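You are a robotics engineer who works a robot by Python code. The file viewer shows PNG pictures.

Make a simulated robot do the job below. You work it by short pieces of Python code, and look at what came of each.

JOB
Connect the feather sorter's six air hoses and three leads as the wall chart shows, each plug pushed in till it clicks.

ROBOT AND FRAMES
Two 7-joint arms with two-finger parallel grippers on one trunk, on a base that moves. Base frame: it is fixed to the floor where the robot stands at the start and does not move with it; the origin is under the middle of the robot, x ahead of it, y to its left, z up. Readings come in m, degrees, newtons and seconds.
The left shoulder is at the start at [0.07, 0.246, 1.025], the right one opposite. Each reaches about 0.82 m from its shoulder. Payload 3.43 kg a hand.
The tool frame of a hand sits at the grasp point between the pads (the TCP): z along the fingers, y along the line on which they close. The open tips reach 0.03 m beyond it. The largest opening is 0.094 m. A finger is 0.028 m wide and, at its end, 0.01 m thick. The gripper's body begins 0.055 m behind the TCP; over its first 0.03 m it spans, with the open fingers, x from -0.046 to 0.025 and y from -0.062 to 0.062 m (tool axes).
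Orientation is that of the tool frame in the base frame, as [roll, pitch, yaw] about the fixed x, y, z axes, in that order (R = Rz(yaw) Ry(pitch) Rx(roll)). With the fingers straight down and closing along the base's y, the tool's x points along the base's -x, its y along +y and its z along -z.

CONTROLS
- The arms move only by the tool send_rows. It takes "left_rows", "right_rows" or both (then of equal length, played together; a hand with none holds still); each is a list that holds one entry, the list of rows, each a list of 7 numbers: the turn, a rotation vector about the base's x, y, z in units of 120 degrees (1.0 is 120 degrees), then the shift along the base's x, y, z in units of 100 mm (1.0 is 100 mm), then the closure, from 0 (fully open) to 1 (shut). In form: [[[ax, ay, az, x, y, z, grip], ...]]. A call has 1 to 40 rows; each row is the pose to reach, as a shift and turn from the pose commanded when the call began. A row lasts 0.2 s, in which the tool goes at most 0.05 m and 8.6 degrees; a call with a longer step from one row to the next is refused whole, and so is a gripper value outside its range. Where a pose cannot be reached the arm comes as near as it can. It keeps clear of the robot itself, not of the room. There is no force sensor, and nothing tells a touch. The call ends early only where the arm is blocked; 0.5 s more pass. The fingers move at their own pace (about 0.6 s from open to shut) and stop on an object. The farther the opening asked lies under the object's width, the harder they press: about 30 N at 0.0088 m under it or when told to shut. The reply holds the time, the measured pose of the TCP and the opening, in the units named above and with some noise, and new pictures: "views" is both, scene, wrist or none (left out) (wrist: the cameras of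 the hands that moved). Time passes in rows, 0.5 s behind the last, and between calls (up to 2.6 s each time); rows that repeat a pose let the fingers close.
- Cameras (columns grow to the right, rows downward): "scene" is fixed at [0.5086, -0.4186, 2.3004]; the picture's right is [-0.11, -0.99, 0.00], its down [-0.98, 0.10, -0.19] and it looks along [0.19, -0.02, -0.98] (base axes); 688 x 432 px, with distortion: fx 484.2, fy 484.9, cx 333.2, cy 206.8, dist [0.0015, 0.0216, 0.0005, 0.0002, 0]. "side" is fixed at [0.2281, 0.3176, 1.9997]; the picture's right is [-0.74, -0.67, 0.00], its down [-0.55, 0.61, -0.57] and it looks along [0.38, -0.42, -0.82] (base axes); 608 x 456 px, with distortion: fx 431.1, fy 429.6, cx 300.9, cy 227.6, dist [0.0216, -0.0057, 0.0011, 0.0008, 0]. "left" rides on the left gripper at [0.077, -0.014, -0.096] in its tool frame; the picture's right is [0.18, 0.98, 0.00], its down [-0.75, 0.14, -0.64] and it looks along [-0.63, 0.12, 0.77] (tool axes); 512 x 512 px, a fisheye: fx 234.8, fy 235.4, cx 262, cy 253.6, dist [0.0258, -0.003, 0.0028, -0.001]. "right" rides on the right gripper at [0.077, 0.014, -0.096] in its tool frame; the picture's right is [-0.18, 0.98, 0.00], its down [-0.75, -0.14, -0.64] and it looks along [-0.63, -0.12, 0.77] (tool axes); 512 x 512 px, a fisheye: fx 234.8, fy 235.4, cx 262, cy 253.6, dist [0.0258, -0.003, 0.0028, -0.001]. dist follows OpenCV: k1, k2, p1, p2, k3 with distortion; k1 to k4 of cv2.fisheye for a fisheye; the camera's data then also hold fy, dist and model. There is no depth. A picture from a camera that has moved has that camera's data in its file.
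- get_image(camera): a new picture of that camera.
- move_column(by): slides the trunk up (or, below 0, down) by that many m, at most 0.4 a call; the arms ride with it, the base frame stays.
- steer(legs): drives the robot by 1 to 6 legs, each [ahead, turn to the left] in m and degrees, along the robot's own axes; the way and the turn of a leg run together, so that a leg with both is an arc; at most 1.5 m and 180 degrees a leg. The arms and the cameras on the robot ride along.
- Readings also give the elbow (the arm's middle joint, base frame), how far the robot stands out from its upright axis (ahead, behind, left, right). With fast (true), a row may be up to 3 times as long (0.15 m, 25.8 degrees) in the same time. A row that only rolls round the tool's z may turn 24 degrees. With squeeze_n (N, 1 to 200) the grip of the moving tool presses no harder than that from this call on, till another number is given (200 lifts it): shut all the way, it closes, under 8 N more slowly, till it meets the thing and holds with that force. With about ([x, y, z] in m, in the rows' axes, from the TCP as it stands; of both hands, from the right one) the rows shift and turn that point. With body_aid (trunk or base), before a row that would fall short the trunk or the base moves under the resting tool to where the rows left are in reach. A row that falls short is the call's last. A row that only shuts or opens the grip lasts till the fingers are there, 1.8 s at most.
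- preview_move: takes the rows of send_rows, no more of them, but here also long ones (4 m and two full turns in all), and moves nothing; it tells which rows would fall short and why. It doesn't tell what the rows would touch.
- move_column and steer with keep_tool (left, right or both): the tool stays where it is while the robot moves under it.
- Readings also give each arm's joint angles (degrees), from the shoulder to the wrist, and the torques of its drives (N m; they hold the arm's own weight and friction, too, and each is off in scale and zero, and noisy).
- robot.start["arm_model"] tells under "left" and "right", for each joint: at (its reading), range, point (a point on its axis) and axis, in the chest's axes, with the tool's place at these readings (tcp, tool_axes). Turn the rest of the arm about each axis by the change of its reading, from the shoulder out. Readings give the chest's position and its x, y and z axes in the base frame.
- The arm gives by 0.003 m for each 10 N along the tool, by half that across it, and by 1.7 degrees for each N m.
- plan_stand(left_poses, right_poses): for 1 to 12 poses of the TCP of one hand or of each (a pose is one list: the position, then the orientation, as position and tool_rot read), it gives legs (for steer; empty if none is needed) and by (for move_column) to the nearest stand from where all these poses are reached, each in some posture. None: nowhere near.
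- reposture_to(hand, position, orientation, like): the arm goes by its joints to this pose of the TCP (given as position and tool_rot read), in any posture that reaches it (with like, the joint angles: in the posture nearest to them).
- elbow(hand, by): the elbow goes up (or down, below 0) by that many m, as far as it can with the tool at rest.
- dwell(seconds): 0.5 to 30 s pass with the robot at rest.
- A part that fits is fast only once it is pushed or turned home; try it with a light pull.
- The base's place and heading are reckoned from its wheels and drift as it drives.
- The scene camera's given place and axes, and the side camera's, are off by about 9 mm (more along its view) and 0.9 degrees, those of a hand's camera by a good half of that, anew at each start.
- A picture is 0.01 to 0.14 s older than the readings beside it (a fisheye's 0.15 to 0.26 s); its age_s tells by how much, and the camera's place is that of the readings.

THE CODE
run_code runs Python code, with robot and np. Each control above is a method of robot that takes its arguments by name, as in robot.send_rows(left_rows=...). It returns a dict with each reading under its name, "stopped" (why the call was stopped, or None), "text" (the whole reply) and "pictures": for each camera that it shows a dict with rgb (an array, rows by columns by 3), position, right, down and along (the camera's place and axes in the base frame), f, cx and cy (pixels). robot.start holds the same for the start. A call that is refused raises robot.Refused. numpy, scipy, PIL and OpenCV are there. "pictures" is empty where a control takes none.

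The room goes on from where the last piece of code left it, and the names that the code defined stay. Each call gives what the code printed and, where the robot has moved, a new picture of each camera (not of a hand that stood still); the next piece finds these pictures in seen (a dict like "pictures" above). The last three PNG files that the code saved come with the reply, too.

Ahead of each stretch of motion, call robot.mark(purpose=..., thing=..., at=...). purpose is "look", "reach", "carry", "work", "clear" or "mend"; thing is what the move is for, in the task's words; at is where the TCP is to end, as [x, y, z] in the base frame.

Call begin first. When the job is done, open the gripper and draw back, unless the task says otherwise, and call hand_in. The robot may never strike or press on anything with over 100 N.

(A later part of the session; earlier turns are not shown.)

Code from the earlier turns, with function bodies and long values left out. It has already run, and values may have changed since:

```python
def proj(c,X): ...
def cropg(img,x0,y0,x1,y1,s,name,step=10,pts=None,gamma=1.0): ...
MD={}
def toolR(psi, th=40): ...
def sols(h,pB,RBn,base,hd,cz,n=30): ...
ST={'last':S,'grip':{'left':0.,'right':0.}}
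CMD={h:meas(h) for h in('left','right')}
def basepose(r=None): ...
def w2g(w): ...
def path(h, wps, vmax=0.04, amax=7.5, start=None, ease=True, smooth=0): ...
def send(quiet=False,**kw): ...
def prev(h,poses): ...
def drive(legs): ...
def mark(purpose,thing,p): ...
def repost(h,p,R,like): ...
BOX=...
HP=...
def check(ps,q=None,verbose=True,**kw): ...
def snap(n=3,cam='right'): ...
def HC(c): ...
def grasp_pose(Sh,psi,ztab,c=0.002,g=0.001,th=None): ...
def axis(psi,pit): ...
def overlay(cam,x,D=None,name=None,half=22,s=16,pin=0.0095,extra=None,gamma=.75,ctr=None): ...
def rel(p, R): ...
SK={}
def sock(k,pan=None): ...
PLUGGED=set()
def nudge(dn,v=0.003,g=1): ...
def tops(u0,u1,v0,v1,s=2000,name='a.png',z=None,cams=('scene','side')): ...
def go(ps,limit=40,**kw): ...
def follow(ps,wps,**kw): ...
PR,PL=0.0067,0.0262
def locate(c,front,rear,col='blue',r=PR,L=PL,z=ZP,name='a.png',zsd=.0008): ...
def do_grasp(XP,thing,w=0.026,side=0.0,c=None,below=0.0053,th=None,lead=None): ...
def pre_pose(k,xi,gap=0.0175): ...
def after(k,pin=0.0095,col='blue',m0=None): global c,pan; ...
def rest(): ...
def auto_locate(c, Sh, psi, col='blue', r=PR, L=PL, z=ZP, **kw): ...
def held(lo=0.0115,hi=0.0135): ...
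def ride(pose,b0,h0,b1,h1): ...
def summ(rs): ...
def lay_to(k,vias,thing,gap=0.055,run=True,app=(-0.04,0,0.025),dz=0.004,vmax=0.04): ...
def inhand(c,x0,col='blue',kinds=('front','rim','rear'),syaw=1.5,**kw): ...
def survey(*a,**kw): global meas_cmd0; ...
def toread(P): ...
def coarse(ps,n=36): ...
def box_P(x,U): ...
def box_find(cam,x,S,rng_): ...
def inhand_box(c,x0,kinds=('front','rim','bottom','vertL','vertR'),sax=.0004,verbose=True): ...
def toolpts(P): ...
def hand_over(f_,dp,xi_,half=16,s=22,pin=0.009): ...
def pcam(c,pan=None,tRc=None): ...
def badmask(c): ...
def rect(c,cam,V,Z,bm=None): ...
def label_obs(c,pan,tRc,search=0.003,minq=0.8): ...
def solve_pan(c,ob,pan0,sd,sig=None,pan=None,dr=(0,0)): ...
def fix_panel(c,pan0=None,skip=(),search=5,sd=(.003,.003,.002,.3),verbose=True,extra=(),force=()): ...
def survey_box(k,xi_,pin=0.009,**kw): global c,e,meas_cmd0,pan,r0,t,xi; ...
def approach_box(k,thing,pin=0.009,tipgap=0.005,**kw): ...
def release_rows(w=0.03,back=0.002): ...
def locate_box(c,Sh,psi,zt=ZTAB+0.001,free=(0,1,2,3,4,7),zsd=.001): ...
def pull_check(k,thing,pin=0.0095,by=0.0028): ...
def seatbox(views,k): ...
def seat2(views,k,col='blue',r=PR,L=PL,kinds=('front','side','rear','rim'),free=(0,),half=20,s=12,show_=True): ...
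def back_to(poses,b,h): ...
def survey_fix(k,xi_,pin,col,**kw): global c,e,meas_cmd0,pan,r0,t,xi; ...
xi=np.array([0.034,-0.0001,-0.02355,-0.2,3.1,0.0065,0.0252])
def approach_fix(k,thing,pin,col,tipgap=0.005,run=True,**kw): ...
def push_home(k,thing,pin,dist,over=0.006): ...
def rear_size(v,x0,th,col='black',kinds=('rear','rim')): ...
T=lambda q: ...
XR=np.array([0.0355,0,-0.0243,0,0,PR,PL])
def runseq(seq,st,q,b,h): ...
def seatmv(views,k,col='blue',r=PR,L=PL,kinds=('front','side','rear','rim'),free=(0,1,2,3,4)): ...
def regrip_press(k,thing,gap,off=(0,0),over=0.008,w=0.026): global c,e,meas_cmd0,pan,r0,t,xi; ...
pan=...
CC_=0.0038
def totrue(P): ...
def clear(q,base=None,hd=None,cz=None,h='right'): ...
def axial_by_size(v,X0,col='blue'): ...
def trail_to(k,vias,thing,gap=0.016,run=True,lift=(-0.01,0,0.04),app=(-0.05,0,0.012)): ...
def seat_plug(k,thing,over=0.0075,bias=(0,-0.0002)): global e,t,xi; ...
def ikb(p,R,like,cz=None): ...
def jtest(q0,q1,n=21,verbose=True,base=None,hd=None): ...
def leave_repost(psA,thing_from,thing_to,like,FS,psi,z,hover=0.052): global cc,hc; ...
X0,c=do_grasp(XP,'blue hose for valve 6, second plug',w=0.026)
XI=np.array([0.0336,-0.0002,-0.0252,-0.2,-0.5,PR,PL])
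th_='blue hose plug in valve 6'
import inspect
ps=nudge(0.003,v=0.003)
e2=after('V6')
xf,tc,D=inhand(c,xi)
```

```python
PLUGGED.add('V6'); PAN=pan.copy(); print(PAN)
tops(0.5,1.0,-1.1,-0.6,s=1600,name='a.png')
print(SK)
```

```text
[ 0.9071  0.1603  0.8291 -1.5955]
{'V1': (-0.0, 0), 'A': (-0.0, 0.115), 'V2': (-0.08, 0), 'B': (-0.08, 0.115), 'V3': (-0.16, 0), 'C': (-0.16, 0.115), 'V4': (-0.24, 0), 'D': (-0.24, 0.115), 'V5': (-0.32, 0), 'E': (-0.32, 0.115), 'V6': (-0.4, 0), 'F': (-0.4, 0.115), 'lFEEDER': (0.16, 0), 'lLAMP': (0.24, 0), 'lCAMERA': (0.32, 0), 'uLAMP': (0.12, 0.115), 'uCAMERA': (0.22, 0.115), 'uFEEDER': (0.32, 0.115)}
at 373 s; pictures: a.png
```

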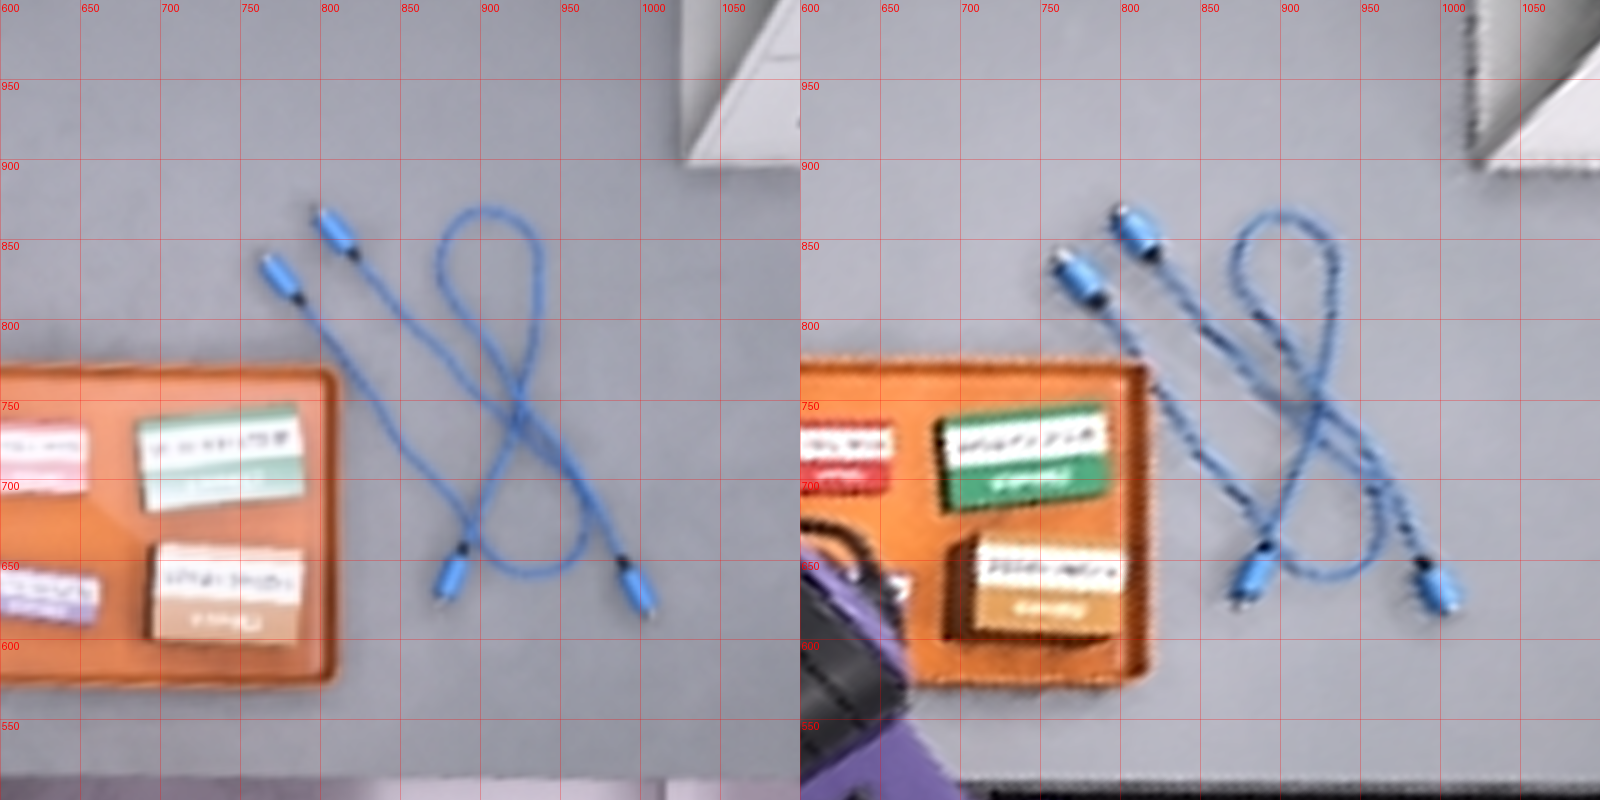

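```python
print(BOX); print(np.degrees(MD['right']['lim']).round()); print(HP.round(3))
Ct=np.array([0.640,-0.882]); psi5=155+(PAN[3]+0.28); S5=np.r_[toread(Ct)+axis(psi5,0)[:2]*PL/2,0.7863]; print(S5,psi5)
pg,Rg=grasp_pose(S5,psi5,0.7863-0.0053,c=CC_); print(pg)
b0,h0=basepose()
for d in (-0.5,-0.6,-0.7,-0.8):
    b=b0+axis(h0,0)[:2]*d; ss=sols('right',pg,Rg,b,h0,1.024,n=60); print('d',d,b.round(3),len(ss))
    ss=[(q,el,m,clear(q,b,h0)) for q,el,m in ss]; ss=[s for s in ss if s[3][0]>0.0]
    for q,el,m,cl in sorted(ss,key=lambda s:-s[2])[:6]: print('   ',q.round(),el.round(2),round(m),round(cl[0],3),cl[1:])
```

```text
{'lwall': ([-1, 0.6, 0], [2, 1, 3]), 'bwall': ([1.108, -3, 0], [2, 1, 3]), 'bench': ([0.52, -1.45, 0.7], [1.11, 0.61, 0.779]), 'mailer': ([0.29, -0.28, 0.76], [0.52, 0.09, 0.785]), 'sorter': ([0.903, -0.292, 0.76], [1.11, 0.56, 1.0]), 'lamp': ([0.908, 0.27, 0.99], [1.0, 0.56, 1.115]), 'tray': ([0.575, -0.815, 0.76], [0.785, -0.555, 0.83]), 'easel': ([0.9, -1.5, 0.76], [1.11, -1.02, 1.11]), 'printer': ([0.62, -1.42, 0.76], [0.77, -1.24, 0.91])}
[[ -66.  170.]
 [ -23.  147.]
 [-147.  147.]
 [   2.  144.]
 [-164.  164.]
 [-164.  164.]
 [-172.  172.]]
[[-0.025 -0.062 -0.055]
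 [-0.025 -0.062 -0.1  ]
 [-0.025  0.    -0.055]
 [-0.025  0.    -0.1  ]
 [-0.025  0.062 -0.055]
 [-0.025  0.062 -0.1  ]
 [ 0.025 -0.062 -0.055]
 [ 0.025 -0.062 -0.1  ]
 [ 0.025  0.    -0.055]
 [ 0.025  0.    -0.1  ]
 [ 0.025  0.062 -0.055]
 [ 0.025  0.062 -0.1  ]
 [-0.046 -0.02  -0.055]
 [-0.046 -0.02  -0.1  ]
 [-0.046  0.02  -0.055]
 [-0.046  0.02  -0.1  ]
 [ 0.103 -0.005 -0.11 ]
 [ 0.103  0.035 -0.11 ]
 [ 0.083 -0.005 -0.075]
 [ 0.083  0.035 -0.075]
 [ 0.088 -0.005 -0.132]
 [ 0.088  0.035 -0.132]]
[ 0.6086 -0.8878  0.7863] 153.68448466674027
[ 0.6404 -0.9035  0.8125]
d -0.5 [ 0.067 -1.072] 33
    [ 116.   35.  -73.   97.  111. -132. -139.] [ 0.52 -0.82  1.11] 32 0.022 ('hand', 'bench')
    [ 119.   36.  -73.   97.  107. -129. -140.] [ 0.52 -0.83  1.12] 32 0.022 ('hand', 'bench')
    [ 128.   38.  -73.   97.   95. -120. -142.] [ 0.53 -0.85  1.15] 30 0.022 ('hand', 'bench')
    [ 133.   40.  -73.   97.   89. -116. -142.] [ 0.53 -0.87  1.16] 30 0.022 ('hand', 'bench')
    [ 106.   33.  -74.   97.  128. -146. -133.] [ 0.51 -0.8   1.08] 18 0.022 ('hand', 'bench')
    [ 52. 129.  86.  96. 132.  94.  25.] [ 0.55 -1.15  1.12] 18 0.022 ('hand', 'bench')
d -0.6 [ 0.062 -1.172] 35
    [ 57. 115.  93.  89. 127.  92.  39.] [ 0.58 -1.21  1.08] 32 0.022 ('hand', 'bench')
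    [ 70. 115.  86.  89.  -3. -95. -80.] [ 0.58 -1.22  1.06] 32 0.022 ('hand', 'bench')
    [ 73. 116.  85.  89.  -4. -96. -79.] [ 0.58 -1.22  1.05] 31 0.022 ('hand', 'bench')
    [ 49. 116.  97.  89.   6. -90. -89.] [ 0.58 -1.2   1.09] 31 0.022 ('hand', 'bench')
    [ 91. 117.  76.  89. 106. 102.  46.] [ 0.58 -1.23  1.01] 30 0.022 ('hand', 'bench')
    [ -34.   49. -121.   89.   52.  139.   39.] [ 0.54 -1.21  0.87] 25 0.006 ('upper', 'printer')
d -0.7 [ 0.057 -1.272] 40
    [ 67.  99.  94.  76.  -4. -95. -74.] [ 0.6  -1.24  1.03] 48 0.022 ('hand', 'bench')
    [103. 100.  65.  76. 109.  99.  51.] [ 0.6  -1.25  1.01] 47 0.022 ('hand', 'bench')
    [107. 100.  63.  76. -11. -99. -68.] [ 0.6  -1.25  1.  ] 47 0.022 ('hand', 'bench')
    [ 47.  99. 111.  76. 124.  93.  47.] [ 0.6  -1.24  1.04] 36 0.022 ('hand', 'bench')
    [ 136.   44.  -43.   76.   74. -100. -115.] [ 0.53 -1.07  1.15] 34 0.022 ('hand', 'bench')
    [ 41. 100. 115.  76. 125.  92.  46.] [ 0.6  -1.23  1.05] 32 0.022 ('hand', 'bench')
d -0.8 [ 0.052 -1.372] 36
    [119.  69.  22.  52.  22. -95. -83.] [ 0.57 -1.22  1.06] 50 0.022 ('hand', 'bench')
    [115.  72.  33.  52.  16. -96. -80.] [ 0.58 -1.22  1.05] 50 0.022 ('hand', 'bench')
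    [ 94.  77.  67.  52.   2. -99. -73.] [ 0.58 -1.23  1.02] 50 0.022 ('hand', 'bench')
    [ 76.  78.  92.  52. 112. 102.  48.] [ 0.58 -1.24  1.  ] 50 0.022 ('hand', 'bench')
    [121.  68.  18.  52.  25. -95. -85.] [ 0.57 -1.21  1.06] 49 0.022 ('hand', 'bench')
    [ 71.  78.  98.  52. 109. 102.  49.] [ 0.58 -1.24  1.  ] 49 0.022 ('hand', 'bench')
at 373 s; pictures: none, as the robot has not moved
```

```python
print(XI, XR)
G=w2g(0.028); p0,R0=CMD['right']; q0=ST['last']['right_joint angles']
for d in (-0.52,-0.6):
    b1=b0+axis(h0,0)[:2]*d
    ph,Rh=ride((pg+[0,0,0.10],Rg),b1,h0,b0,h0)
    ps=release_rows(w=0.028)
    ps=follow(ps,[(p0+[-0.03,0,0.03],R0,G,0.025),(np.array([0.75,-0.27,0.96]),toolR(35,45),G),(np.array([0.68,-0.32,0.97]),toolR(100,45),G),(ph,Rh,G)],smooth=1.3,amax=8)
    print('d',d,len(ps),ph.round(3)); rs=check(ps); summ(rs); print([np.round(x_[0]).astype(int).tolist() for x_ in rs[::4]])
    q1=rs[-1][0]
    hang=np.array([0.62,b1[1]+0.26,1.42])
    al=runseq({'down':[(pg,Rg,G)],'lift':[(pg+[0,0,0.05],Rg,1,0.025),(np.array([0.66,-0.90,1.1]),toolR(120,50),1),(hang,toolR(60,62),1)]},(pg+[0,0,0.1],Rg),q1,b1,h0)
    print(prev('right',coarse(ps,40)))
```

```text
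[ 0.0336 -0.0002 -0.0252 -0.2    -0.5     0.0067  0.0262] [ 0.0355  0.     -0.0243  0.      0.      0.0067  0.0262]
d -0.52 26 [ 0.666 -0.384  0.912]
sim ok False end q [ 140.   25.  -79.  100. -161.  115.  -32.] el [ 0.5  -0.36  1.21] clear 0.047 ('hand', 'sorter')
    min [ 125.    3.  -81.   93. -161.   -8.  -32.] max [167.  25. -55. 125.  -0. 115.  85.]
[[125, 14, -55, 93, 0, -8, 57], [131, 9, -56, 101, -2, -6, 55], [167, 10, -56, 121, -34, 2, 39], [167, 4, -70, 125, -108, 42, 65], [167, 8, -78, 120, -133, 73, 39], [167, 20, -81, 110, -158, 96, 12], [143, 25, -80, 101, -161, 115, -28]]
down sim ok False end q [ 123.   35.  -70.   96. -161.  120.  -43.] el [ 0.52 -0.85  1.14] clear 0.018 ('hand', 'bench')
    min [ 123.   29.  -76.   96. -161.  115.  -43.] max [ 136.   35.  -70.  100. -161.  120.  -35.]
lift sim ok False end q [ 146.   -7. -129.   74. -133.  132.   80.] el [ 0.31 -0.89  1.28] clear 0.028 ('hand', 'bench')
    min [ 124.   -9. -129.   74. -161.  120.  -43.] max [ 167.   34.  -71.  103. -133.  132.   80.]
preview 26 every row is in reach
True
d -0.6 26 [ 0.67  -0.304  0.912]
sim ok False end q [ 139.   24.  -70.   94. -161.  117.  -22.] el [ 0.49 -0.35  1.21] clear 0.047 ('hand', 'sorter')
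    min [ 125.    3.  -79.   93. -161.   -8.  -22.] max [167.  24. -55. 125.  -0. 118.  85.]
[[125, 14, -55, 93, 0, -8, 57], [131, 9, -56, 101, -2, -6, 55], [167, 10, -56, 121, -34, 2, 39], [167, 4, -70, 125, -108, 42, 65], [167, 8, -78, 120, -133, 73, 39], [167, 20, -76, 108, -156, 93, 17], [141, 24, -71, 95, -161, 117, -20]]
down sim ok False end q [ 115.   29.  -66.   89. -158.  131.  -41.] el [ 0.49 -0.9   1.11] clear 0.022 ('hand', 'bench')
    min [ 115.   27.  -69.   89. -161.  117.  -41.] max [ 135.   29.  -66.   93. -158.  133.  -25.]
lift sim ok False end q [ 144.   -4. -133.   73. -132.  136.   77.] el [ 0.32 -0.96  1.27] clear 0.034 ('hand', 'bench')
    min [ 117.   -8. -133.   73. -161.  118.  -41.] max [ 164.   29.  -67.   97. -132.  136.   77.]
preview 26 every row is in reach
True
at 373 s; pictures: scene, side
```

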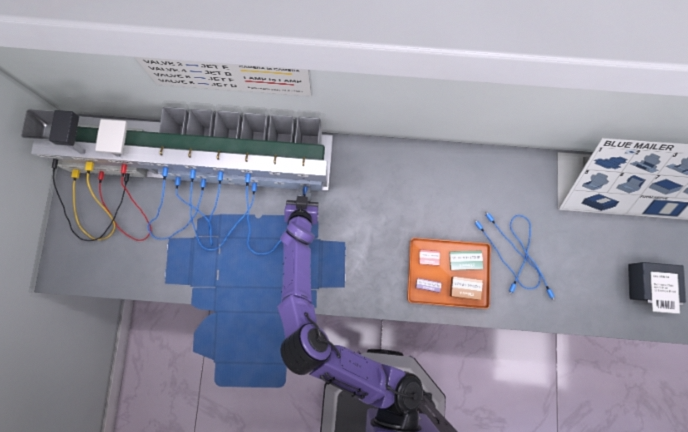

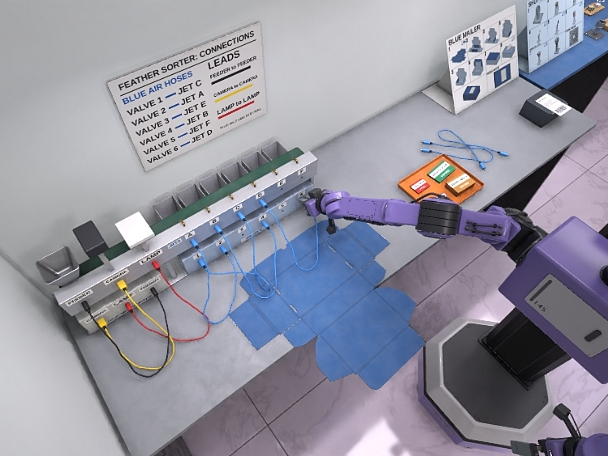

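```python
psA=release_rows(w=0.028)
psA=follow(psA,[(p0+[-0.03,0,0.03],R0,G,0.025),(np.array([0.76,-0.26,0.97]),toolR(0,42),G)],smooth=1.2,amax=8)
rs=check(psA); qA=rs[-1][0]
vs=sock('V5',PAN)[1]; print(sock('V5',PAN))
for d in (-0.52,-0.6):
  b1=b0+axis(h0,0)[:2]*d
  for like in ([128,38,-73,97,95,-120,-142],[136,44,-55,90,74,-105,-125]):
    ph,Rh=ride((pg+[0,0,0.10],Rg),b1,h0,b0,h0)
    qh,ok=ikb(ph,Rh,like); print('d',d,qh.round(),ok); jtest(qA,qh)
    hang=np.array([0.62,b1[1]+0.26,1.42])
    st=(pg+[0,0,0.1],Rg); q=qh
    for nm,w in {'down':[(pg,Rg,G)],'lift':[(pg+[0,0,0.05],Rg,1,0.025),(np.array([0.66,-0.90,1.1]),toolR(120,50),1),(hang,toolR(60,62),1)]}.items():
        pp=path('right',w,start=st,smooth=1.2); print(nm,end=' '); rs=check(pp,q,base=b1,hd=h0); summ(rs); q=rs[-1][0]; st=pp[-1][:2]
    b2=b1+axis(h0,0)[:2]*((vs-0.38-b1[1])/np.sin(np.radians(h0))); st=ride(st,b1,h0,b2,h0); print('   b2',b2.round(3),st[0].round(3))
    pt,Rt_=pre_pose('V5',XI,0.055)
    pp=path('right',[(np.array([0.62,vs-0.26+0.0,1.285]),toolR(55,52),1),(np.array([0.665,vs-0.06,1.09]),toolR(25,48),1),(pt+[-0.04,0,0.025],Rt_,1),(pt,Rt_,1,0.025),(pt+[0.06,0,0],Rt_,1)],start=st,smooth=1.5)
    rs=check(pp,q,base=b2,hd=h0); summ(rs)
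```

```text
sim ok True end q [152.  -3. -56. 113.  -0. -23.  54.] el [ 0.36 -0.36  1.27] clear 0.047 ('hand', 'sorter')
[ 0.8981 -0.1595  0.8291]
d -0.52 [ 141.   29.  -80.   98.   95. -131. -127.] True
  dev 0.037 sink 0.023 clear 0.09 ('wrist', 'sorter') max [ 0.76 -0.26  0.97]
down sim ok True end q [ 128.   37.  -70.   96.   96. -120. -140.] el [ 0.52 -0.87  1.15] clear 0.022 ('hand', 'bench')
    min [ 128.   31.  -78.   96.   95. -127. -140.] max [ 136.   37.  -70.   98.   96. -120. -132.]
lift sim ok True end q [ 161.  -14. -107.   74.  109. -110.  -15.] el [ 0.28 -0.94  1.3 ] clear 0.034 ('hand', 'bench')
    min [ 129.  -14. -107.   74.   96. -135. -138.] max [ 167.   36.  -72.  100.  113. -110.  -15.]
   b2 [ 0.093 -0.54 ] [ 0.647 -0.28   1.42 ]
sim ok True end q [  62.    5. -111.   83.  132.  -69.   31.] el [ 0.41 -0.23  0.9 ] clear 0.041 ('hand', 'sorter')
    min [  60.  -20. -131.   78.  106. -122.  -35.] max [ 160.    5. -108.  127.  137.  -69.   31.]
d -0.52 [ 156.   31.  -78.   98.   77. -118. -126.] True
  dev 0.035 sink 0.013 clear 0.095 ('wrist', 'sorter') max [ 0.76 -0.26  0.97]
down sim ok True end q [ 146.   42.  -70.   96.   75. -105. -138.] el [ 0.54 -0.93  1.18] clear 0.022 ('hand', 'bench')
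    min [ 146.   35.  -76.   96.   75. -114. -138.] max [ 153.   42.  -70.   98.   76. -105. -131.]
lift sim ok True end q [ 161.  -14. -107.   74.  109. -110.  -15.] el [ 0.28 -0.94  1.3 ] clear 0.034 ('hand', 'bench')
    min [ 147.  -14. -107.   74.   75. -135. -137.] max [ 167.   41.  -72.  100.  113. -107.  -15.]
   b2 [ 0.093 -0.54 ] [ 0.647 -0.28   1.42 ]
sim ok True end q [  62.    5. -111.   83.  132.  -69.   31.] el [ 0.41 -0.23  0.9 ] clear 0.041 ('hand', 'sorter')
    min [  60.  -20. -131.   78.  106. -122.  -35.] max [ 160.    5. -108.  127.  137.  -69.   31.]
d -0.6 [ 140.   27.  -71.   91.   97. -127. -117.] True
  dev 0.04 sink 0.023 clear 0.047 ('wrist', 'sorter') max [ 0.76 -0.26  0.97]
down sim ok True end q [ 126.   34.  -62.   89.   99. -118. -130.] el [ 0.5  -0.93  1.15] clear 0.022 ('hand', 'bench')
    min [ 126.   29.  -68.   89.   98. -124. -130.] max [ 136.   34.  -62.   91.   99. -118. -122.]
lift sim ok True end q [ 164.  -14. -101.   73.  102. -105.  -16.] el [ 0.27 -1.04  1.3 ] clear 0.034 ('hand', 'bench')
    min [ 128.  -15. -101.   73.   98. -126. -128.] max [ 167.   33.  -64.   96.  108. -105.  -16.]
   b2 [ 0.093 -0.54 ] [ 0.651 -0.28   1.42 ]
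sim ok True end q [  62.    5. -111.   83.  132.  -69.   31.] el [ 0.41 -0.23  0.9 ] clear 0.041 ('hand', 'sorter')
    min [  60.  -20. -131.   77.  100. -122.  -35.] max [ 164.    5. -102.  127.  137.  -69.   31.]
d -0.6 [ 154.   32.  -66.   91.   79. -115. -117.] True
  dev 0.039 sink 0.017 clear 0.047 ('wrist', 'sorter') max [ 0.76 -0.26  0.97]
down sim ok True end q [ 142.   41.  -59.   89.   78. -104. -129.] el [ 0.53 -0.99  1.17] clear 0.022 ('hand', 'bench')
    min [ 142.   34.  -65.   89.   78. -111. -129.] max [ 150.   41.  -59.   91.   78. -104. -121.]
lift sim ok True end q [ 164.  -14. -101.   73.  102. -105.  -16.] el [ 0.27 -1.04  1.3 ] clear 0.034 ('hand', 'bench')
    min [ 143.  -15. -101.   73.   78. -122. -128.] max [ 167.   40.  -60.   96.  108. -105.  -16.]
   b2 [ 0.093 -0.54 ] [ 0.651 -0.28   1.42 ]
sim ok True end q [  62.    5. -111.   83.  132.  -69.   31.] el [ 0.41 -0.23  0.9 ] clear 0.041 ('hand', 'sorter')
    min [  60.  -20. -131.   77.  100. -122.  -35.] max [ 164.    5. -102.  127.  137.  -69.   31.]
at 373 s; pictures: none, as the robot has not moved
```

```python
d=-0.52; b1=b0+axis(h0,0)[:2]*d
ph,Rh=ride((pg+[0,0,0.10],Rg),b1,h0,b0,h0)
if prev('right',psA):
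    mark('clear',th_,psA[-1][0]); r=go(psA,quiet=True)
    qh,ok=ikb(ph,Rh,[132,38,-73,97,90,-116,-142]); print(qh.round(),ok); dev,cl=jtest(ST['last']['right_joint angles'],qh)
    if ok and cl[0]>0.03 and not r['stopped']:
        th_='blue hose for valve 5'
        mark('reach',th_,pg); r=repost('right',ph,Rh,qh)
        if not r['stopped']:
            drive([[d,0]]); rest(); cc=snap(6)
            hc=HC(cc); fr_,rr_=proj(hc,[S5,S5-axis(psi5,0)*PL]); print(fr_,rr_)
            cropg(cc['rgb'],60,0,460,280,3,'b.png',20,pts=[fr_,rr_])
```

```text
preview 9 every row is in reach
[ 145.   29.  -80.   98.   91. -128. -127.] True
  dev 0.038 sink 0.021 clear 0.091 ('wrist', 'sorter') max [ 0.76 -0.26  0.97]
t 379.5 stopped None base [ 0.0915 -0.5729] 87.19 cz 1.0222 out [0.417, 0.272, 0.314, 0.755]
right p [ 0.6658 -0.3814  0.9124] err [-0.1  2.7 -0.1] [-0.06  0.03  0.18] w 0.0277 q [149.0, 30.0, -79.3, 97.2, 85.2, -124.3, -126.4] el [ 0.52 -0.39  1.22] tq [5.43, -10.54, -3.1, -5.51, 0.23, -0.31, 0.01]
t 382.6 stopped None base [ 0.0636 -1.0874] 86.39 cz 1.0241 out [0.418, 0.272, 0.314, 0.755]
right p [ 0.6394 -0.9034  0.9121] err [0. 0. 0.] [0. 0. 0.] w 0.0277 q [149.0, 30.0, -79.3, 97.2, 85.2, -124.2, -126.3] el [ 0.49 -0.92  1.22] tq [5.87, -10.5, -3.01, -5.77, 0.09, -0.32, 0.03]
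[245.4697  98.5635] [239.0214  78.4366]
at 383 s; pictures: scene, right, left, side, b.png
```

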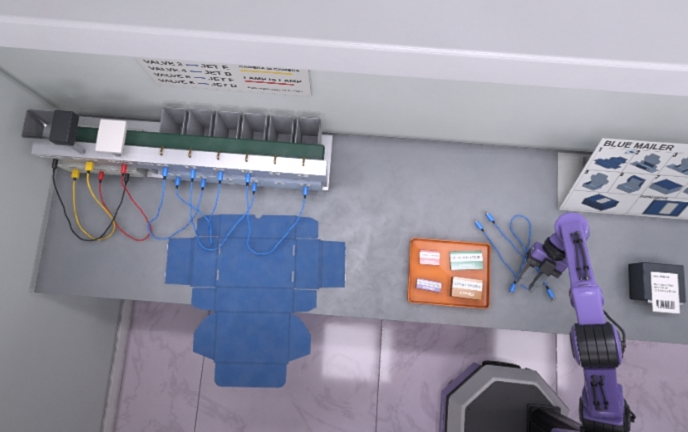

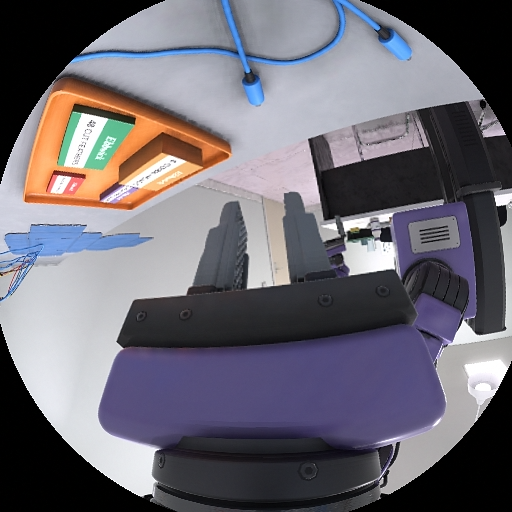

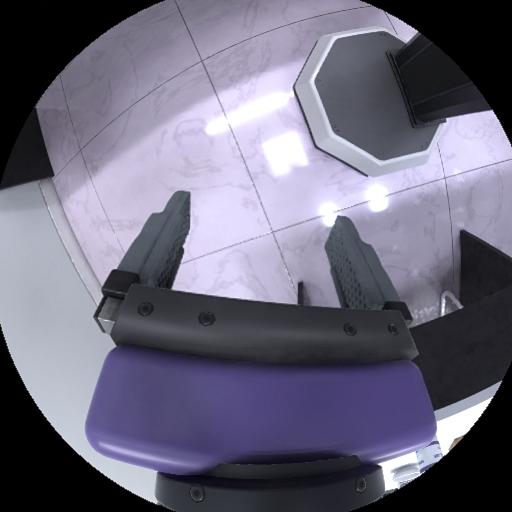

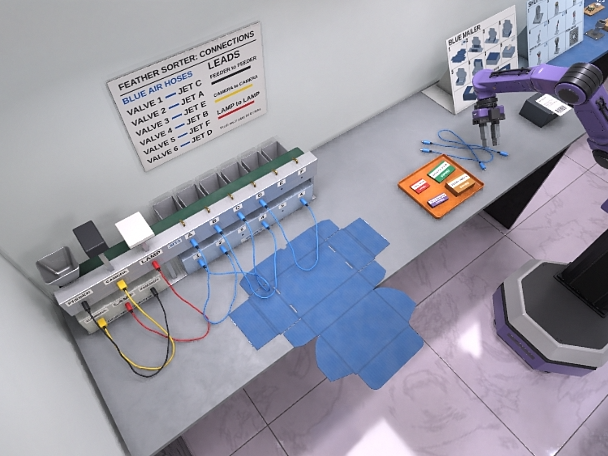

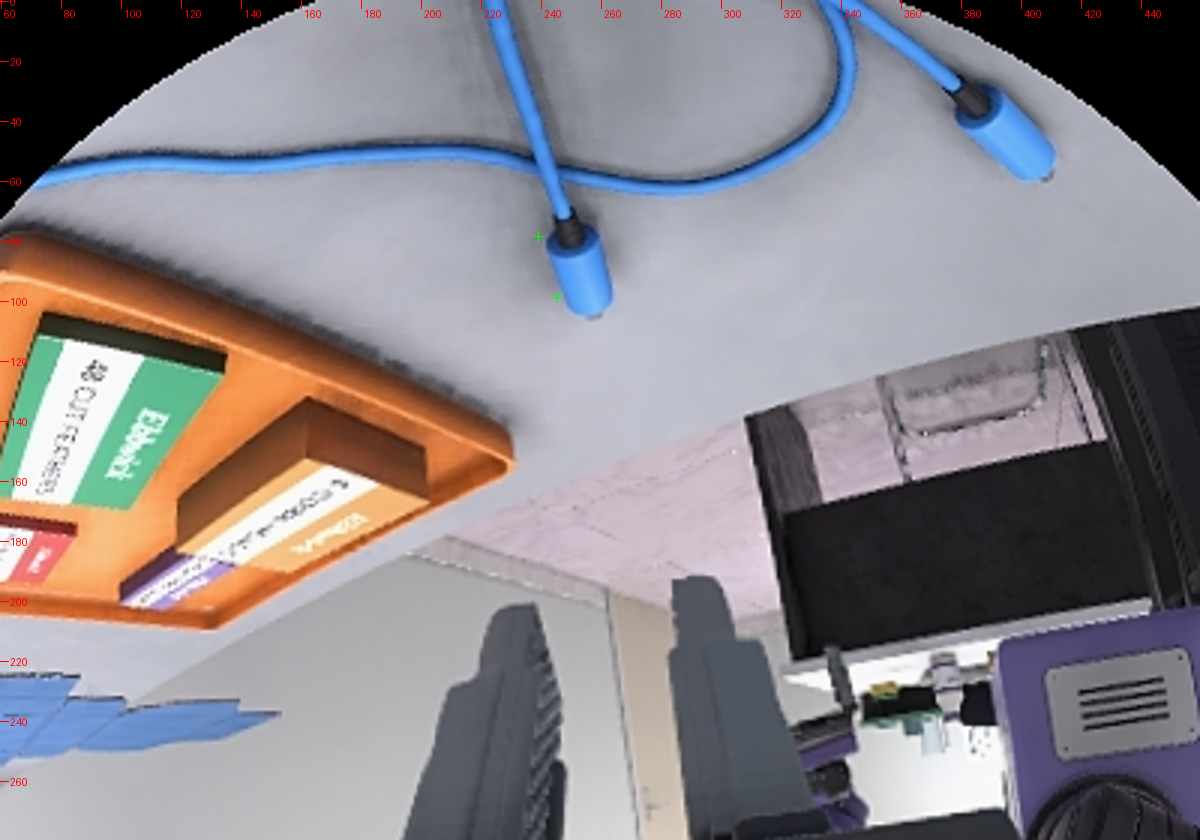

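```python
XP=locate(cc,[256,101],[249,78],z=0.7863,zsd=2e-4); print(XP)
pg,Rg=grasp_pose(XP[:3],XP[3],XP[2]-0.0053,c=CC_,g=0); pc,Rc=rel(pg,Rg)
ps=path('right',[(pc+[0,0,0.045],Rc,w2g(0.026),0.025)]); check(ps)
mark('reach',th_,pg); send(right=ps); rest(); cc=snap(8); XP=auto_locate(cc,XP[:3],XP[3],z=0.7863,zsd=2e-4); print(XP)
```

```text
plug [  0.6017  -0.894    0.7862 155.4219   0.1639   0.0067   0.0262] rms 0.13 | free size [155.5399   1.6539   0.0067   0.0255]
[  0.6017  -0.894    0.7862 155.4219   0.1639   0.0067   0.0262]
sim ok True end q [ 142.   34.  -74.   98.   84. -117. -136.] el [ 0.51 -0.9   1.19] clear 0.058 ('wrist', 'easel')
t 384.4 stopped None base [ 0.0636 -1.0873] 86.39 cz 1.0241 out [0.417, 0.272, 0.314, 0.755]
right p [ 0.6352 -0.9086  0.8552] err [-0.6 -1.4 -0.2] [-0.04 -0.09  0.07] w 0.0258 q [141.9, 35.2, -74.8, 97.2, 83.8, -117.2, -136.4] el [ 0.51 -0.9   1.19] tq [6.21, -9.39, -3.67, -4.87, 0.06, -0.29, -0.02]
plug [  0.6042  -0.8948   0.786  155.1776  -0.2969   0.0067   0.0262] rms 0.16 | free size [155.3769   0.6519   0.0067   0.0254]
[  0.6042  -0.8948   0.786  155.1776  -0.2969   0.0067   0.0262]
at 385 s; pictures: scene, right, side, a.png
```

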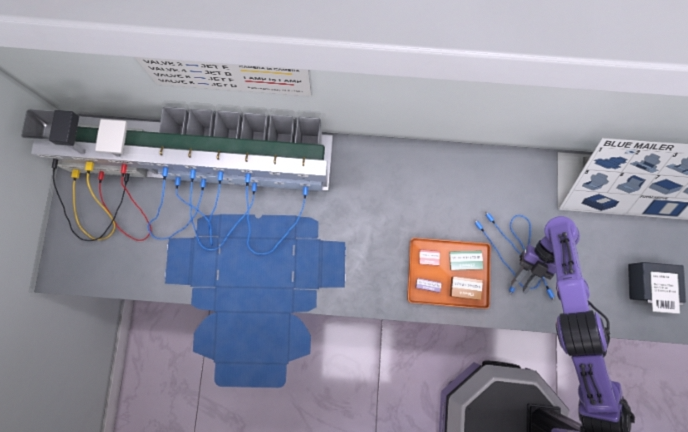

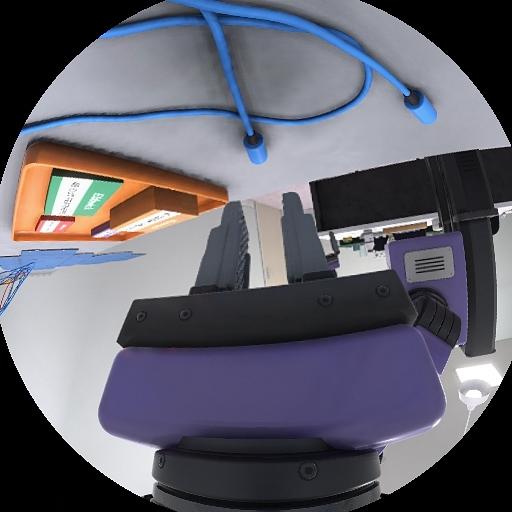

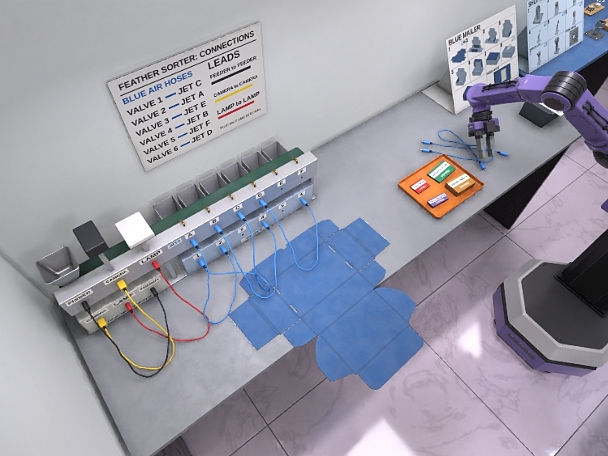

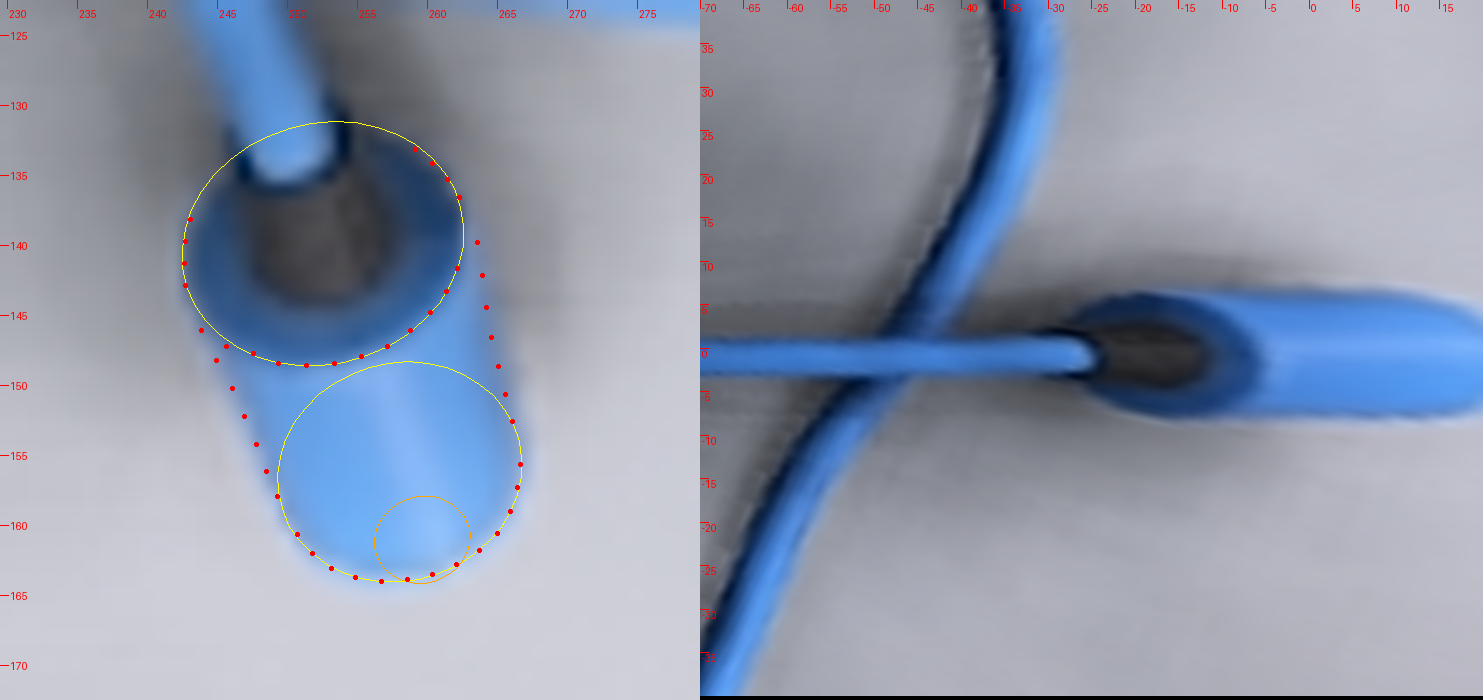

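```python
cropg(cc['rgb'],140,0,400,130,5,'b.png',20)
```

```text
at 385 s; pictures: b.png
```

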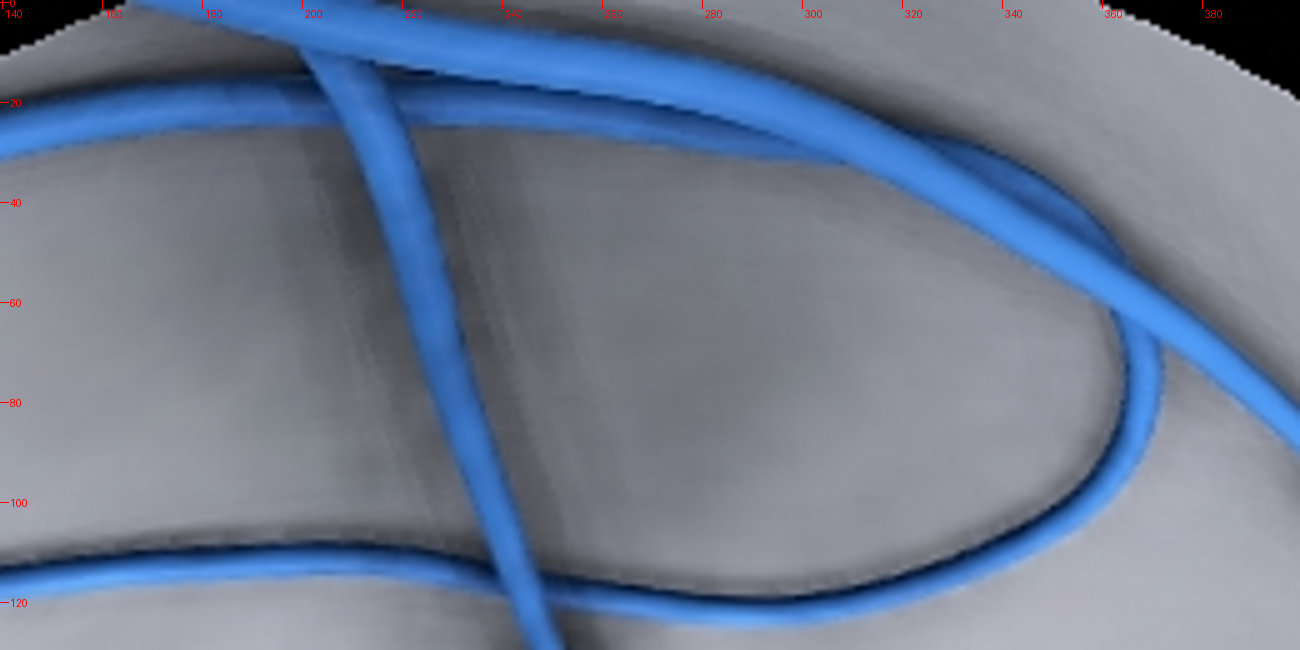

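```python
X0,c=do_grasp(XP,th_,w=0.026); xi,tc,D=inhand(c,X0); overlay(tc,xi,D[0],'a.png',half=25,s=12); axial_by_size(c,xi)
XI=xi.copy(); XI[1]=-0.0002; XI[3]=-0.2
b1,h1=basepose(); p0,R0=CMD['right']; hang=np.array([0.61,b1[1]+0.26,1.42])
psL=path('right',[(p0+[0.005,-0.002,0.05],R0,1,0.025),(np.array([0.665,-0.925,1.02]),toolR(138,50),1),(np.array([0.67,-0.925,1.27]),toolR(100,58),1),(hang,toolR(60,62),1)],smooth=1.5)
rs=check(psL); summ(rs); print(len(psL),prev('right',psL))
```

```text
sim ok True end q [ 137.   40.  -70.   95.   83. -112. -141.] el [ 0.53 -0.9   1.17] clear 0.021 ('hand', 'bench')
t 386.7 stopped None base [ 0.0636 -1.0873] 86.39 cz 1.0237 out [0.417, 0.272, 0.314, 0.757]
right p [ 0.6359 -0.9087  0.8106] err [-1.  -0.6 -0.9] [ 0.02 -0.12  0.01] w 0.0126 q [137.0, 39.9, -70.4, 95.4, 83.4, -112.2, -141.2] el [ 0.53 -0.9   1.17] tq [6.87, -8.8, -3.58, -4.26, 0.14, -0.33, -0.01]
expected in hand [ 34.6   0.6 -24.6]
in hand [ 34.55  -0.58 -25.29] yaw -1.76 pitch -1.66 r 6.59 rms 0.29
rear r [6.6]
sim ok False end q [ 148.  -10. -125.   75.  136. -128.   -6.] el [ 0.3  -0.89  1.28] clear 0.033 ('wrist', 'easel')
    min [ 138.  -10. -125.   75.   83. -161. -140.] max [ 167.   39.  -71.   96.  141. -113.   -6.]
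preview 19 every row is in reach
19 True
at 387 s; pictures: scene, right, side, a.png
```

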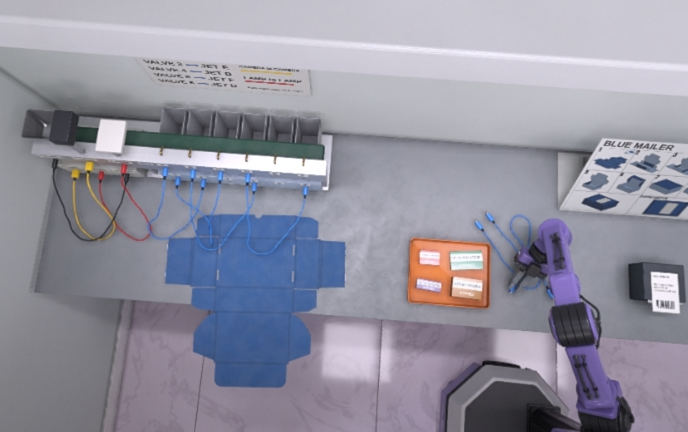

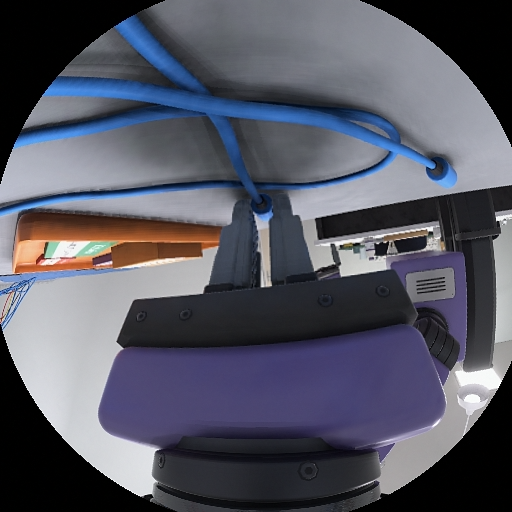

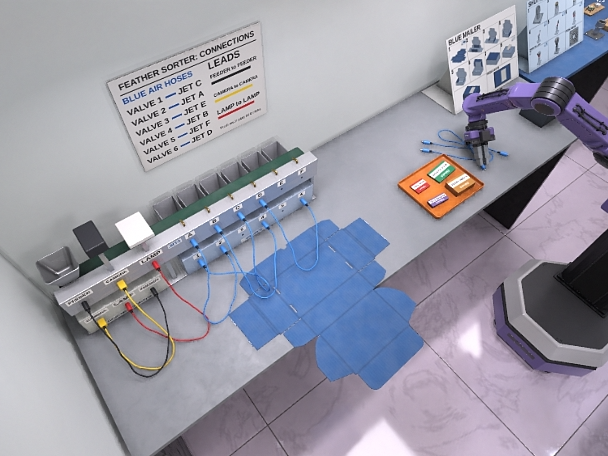

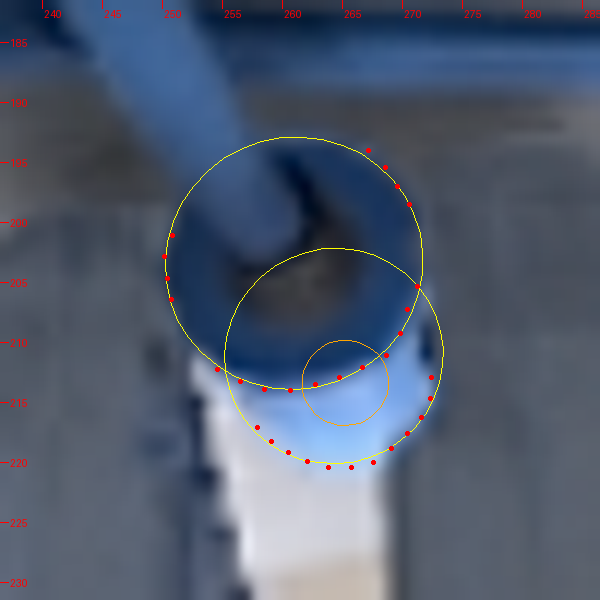

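```python
def trylift(v):
    ps=path('right',[(p0+[0.002,0,0.05],R0,1,0.025)]+[(np.array(P),toolR(a,t),1) for P,a,t in v],smooth=1.5)
    rs=check(ps); summ(rs); return ps
L1=trylift([([0.65,-0.905,1.0],120,50),([0.66,-0.90,1.25],80,58),(hang,60,62)])
L2=trylift([([0.65,-0.90,1.03],115,52),([0.66,-0.885,1.27],75,60),(hang,60,62)])
L3=trylift([([0.655,-0.90,1.08],115,50),([0.665,-0.885,1.30],70,60),(hang,55,62)])
```

```text
sim ok True end q [ 162.  -16. -104.   75.  106. -108.  -15.] el [ 0.27 -0.95  1.3 ] clear 0.033 ('hand', 'bench')
    min [ 138.  -16. -104.   75.   83. -123. -140.] max [ 167.   38.  -71.  107.  109. -108.  -15.]
sim ok True end q [ 163.  -16. -102.   75.  104. -107.  -16.] el [ 0.27 -0.95  1.3 ] clear 0.033 ('hand', 'bench')
    min [ 138.  -17. -102.   75.   83. -122. -140.] max [ 167.   38.  -71.  108.  109. -107.  -16.]
sim ok True end q [ 159.  -18. -106.   76.  104. -106.  -14.] el [ 0.26 -0.94  1.29] clear 0.033 ('hand', 'bench')
    min [ 138.  -18. -106.   76.   83. -127. -140.] max [ 167.   38.  -71.  103.  109. -106.  -14.]
at 387 s; pictures: none, as the robot has not moved
```

```python
if prev('right',L1):
    mark('carry',th_,hang); r=go(L1); rest(); c=snap(3); print(held())
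    tops(0.5,1.0,-1.1,-0.6,s=1200,name='a.png')
```

```text
preview 19 every row is in reach
t 391.1 stopped None base [ 0.0636 -1.0873] 86.39 cz 1.0234 out [0.417, 0.272, 0.314, 0.562]
right p [ 0.6108 -0.8291  1.4197] err [ 0.8 -1.8 -0.3] [0.02 0.04 0.28] w 0.0126 q [156.9, -13.9, -111.7, 74.0, 116.4, -114.9, -13.1] el [ 0.28 -0.93  1.29] tq [5.69, -2.54, -2.32, -5.69, 0.83, 0.86, -0.07]
True
at 398 s; pictures: scene, right, side, a.png
```

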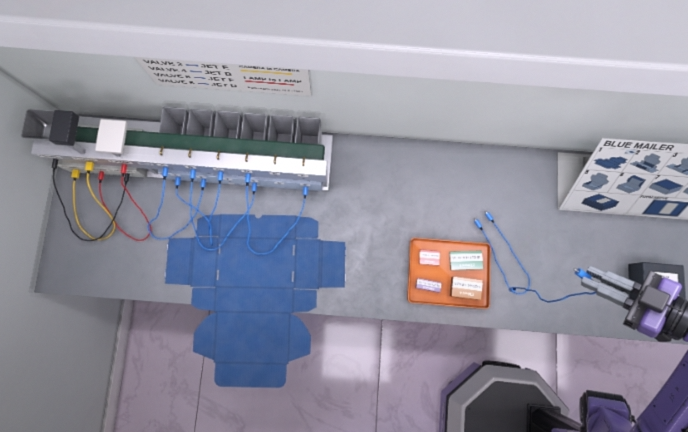

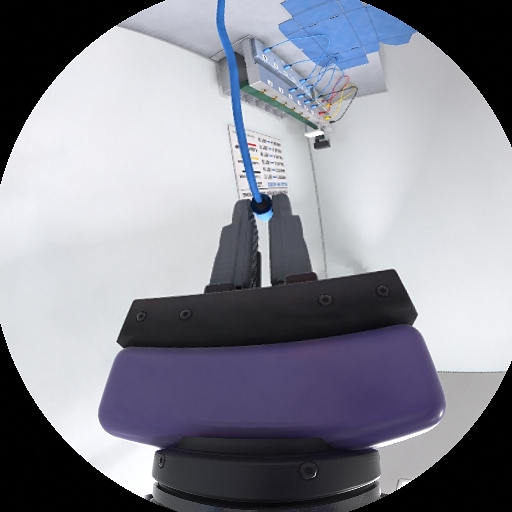

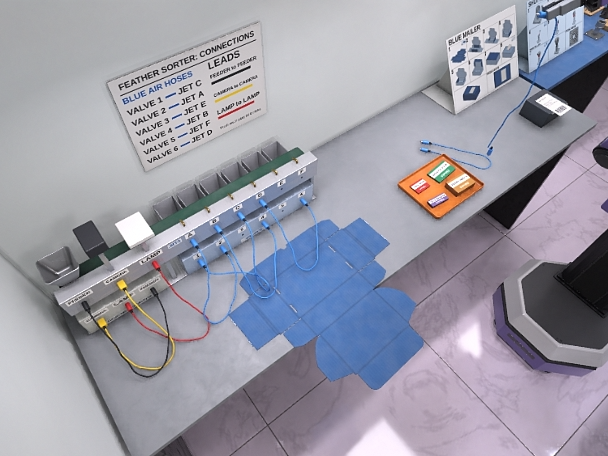

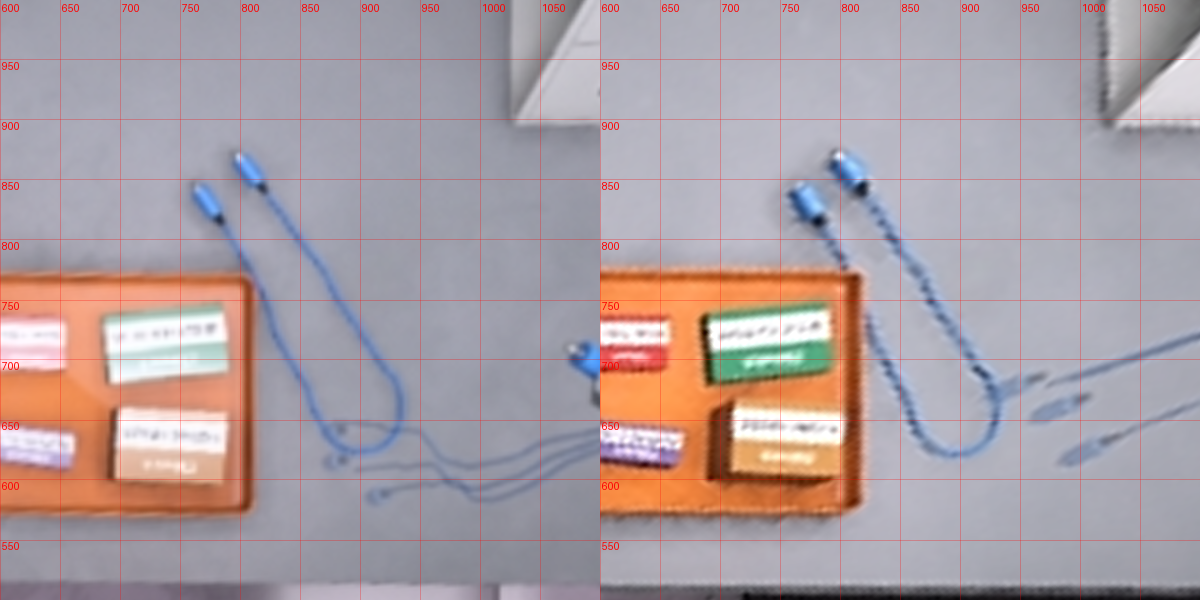

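```python
b1,h1=basepose(); st0=CMD['right']; q=ST['last']['right_joint angles']; TH=48
for d in (0.42,0.45,0.49):
    b2=b1+axis(h1,0)[:2]*d; st=ride(st0,b1,h1,b2,h1); print('b2',b2.round(3),st[0].round(3))
    pt,Rt_=pre_pose('V5',XI,0.055)
    pp=path('right',[(np.array([0.63,vs-0.25,1.285]),toolR(55,52),1),(np.array([0.675,vs-0.06,1.09]),toolR(25,48),1),(pt+[-0.04,0,0.025],Rt_,1),(pt,Rt_,1,0.025),(pt+[0.06,0,0],Rt_,1)],start=st,smooth=1.5)
    rs=check(pp,q,base=b2,hd=h1); summ(rs); print('   elbow min',min(x_[2][2] for x_ in rs).round(3))
```

```text
b2 [ 0.09  -0.668] [ 0.636 -0.408  1.42 ]
sim ok True end q [  70.   16. -120.   44.  117.  -70.   62.] el [ 0.46 -0.36  0.94] clear 0.044 ('hand', 'sorter')
    min [  66.  -20. -130.   44.  115. -121.  -20.] max [ 154.   16. -112.  111.  136.  -70.   62.]
   elbow min 0.919
b2 [ 0.092 -0.638] [ 0.638 -0.378  1.42 ]
sim ok True end q [  66.   12. -118.   57.  122.  -70.   53.] el [ 0.44 -0.33  0.92] clear 0.044 ('hand', 'sorter')
    min [  63.  -20. -131.   57.  114. -122.  -22.] max [ 155.   12. -112.  114.  137.  -70.   53.]
   elbow min 0.906
b2 [ 0.094 -0.598] [ 0.641 -0.338  1.42 ]
sim ok True end q [  63.    7. -116.   70.  127.  -70.   44.] el [ 0.42 -0.29  0.91] clear 0.044 ('hand', 'sorter')
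    min [  61.  -20. -131.   70.  114. -123.  -27.] max [ 155.    7. -113.  119.  137.  -70.   44.]
   elbow min 0.893
at 398 s; pictures: none, as the robot has not moved
```

```python
mark('carry',th_,pre_pose('V5',XI,0)[0]); r=drive([[0.45,0]])
if not r['stopped']:
    ok=lay_to('V5',[([0.63,vs-0.25,1.285],55,52),([0.675,vs-0.06,1.09],25,48)],th_)
    if ok:
        survey('V5',XI,search=13,sd=(.008,.008,.002,.6)); PAN=pan.copy()
```

```text
t 401.8 stopped None base [ 0.0839 -0.6422] 86.79 cz 1.024 out [0.417, 0.272, 0.314, 0.562]
right p [ 0.6316 -0.3816  1.4218] err [0. 0. 0.] [0. 0. 0.] w 0.0125 q [156.9, -13.9, -111.6, 73.9, 116.4, -115.0, -13.1] el [ 0.3  -0.48  1.29] tq [5.2, -3.14, -2.46, -5.95, 0.73, 0.87, 0.02]
sim ok True end q [  68.   12. -116.   55.  118.  -68.   53.] el [ 0.44 -0.33  0.93] clear 0.049 ('hand', 'sorter')
    min [  65.  -20. -128.   55.  114. -118.  -24.] max [ 155.   12. -112.  113.  133.  -68.   53.]
preview 22 every row is in reach
t 408.4 stopped None base [ 0.084  -0.6422] 86.69 cz 1.022 out [0.578, 0.272, 0.314, 0.728]
right p [ 0.8074 -0.158   0.8561] err [-0.5 -1.1 -1.2] [0.01 0.16 0.29] w 0.0125 q [65.9, 0.3, -115.4, 70.6, 118.0, -69.8, 49.5] el [ 0.38 -0.32  0.92] tq [17.83, 3.54, -7.38, 4.85, -0.23, 0.54, 0.0]
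pan [ 0.908   0.1531  0.8294 -1.7459] dr [-0.03 -0.02] 5 rms 0.02 ['tV2', 'tB', 'tV3', 'tV4', 'V3']
in hand [ 34.55  -0.87 -25.19] yaw -2.1 pitch -0.72 r 6.53 rms 0.29
V5 shoulder [-55.84   5.52   2.42] tip [-46.35   5.28   2.56] yaw/pitch [-1.46  0.8 ]
at 408 s; pictures: scene, right, left, side, a.png
```

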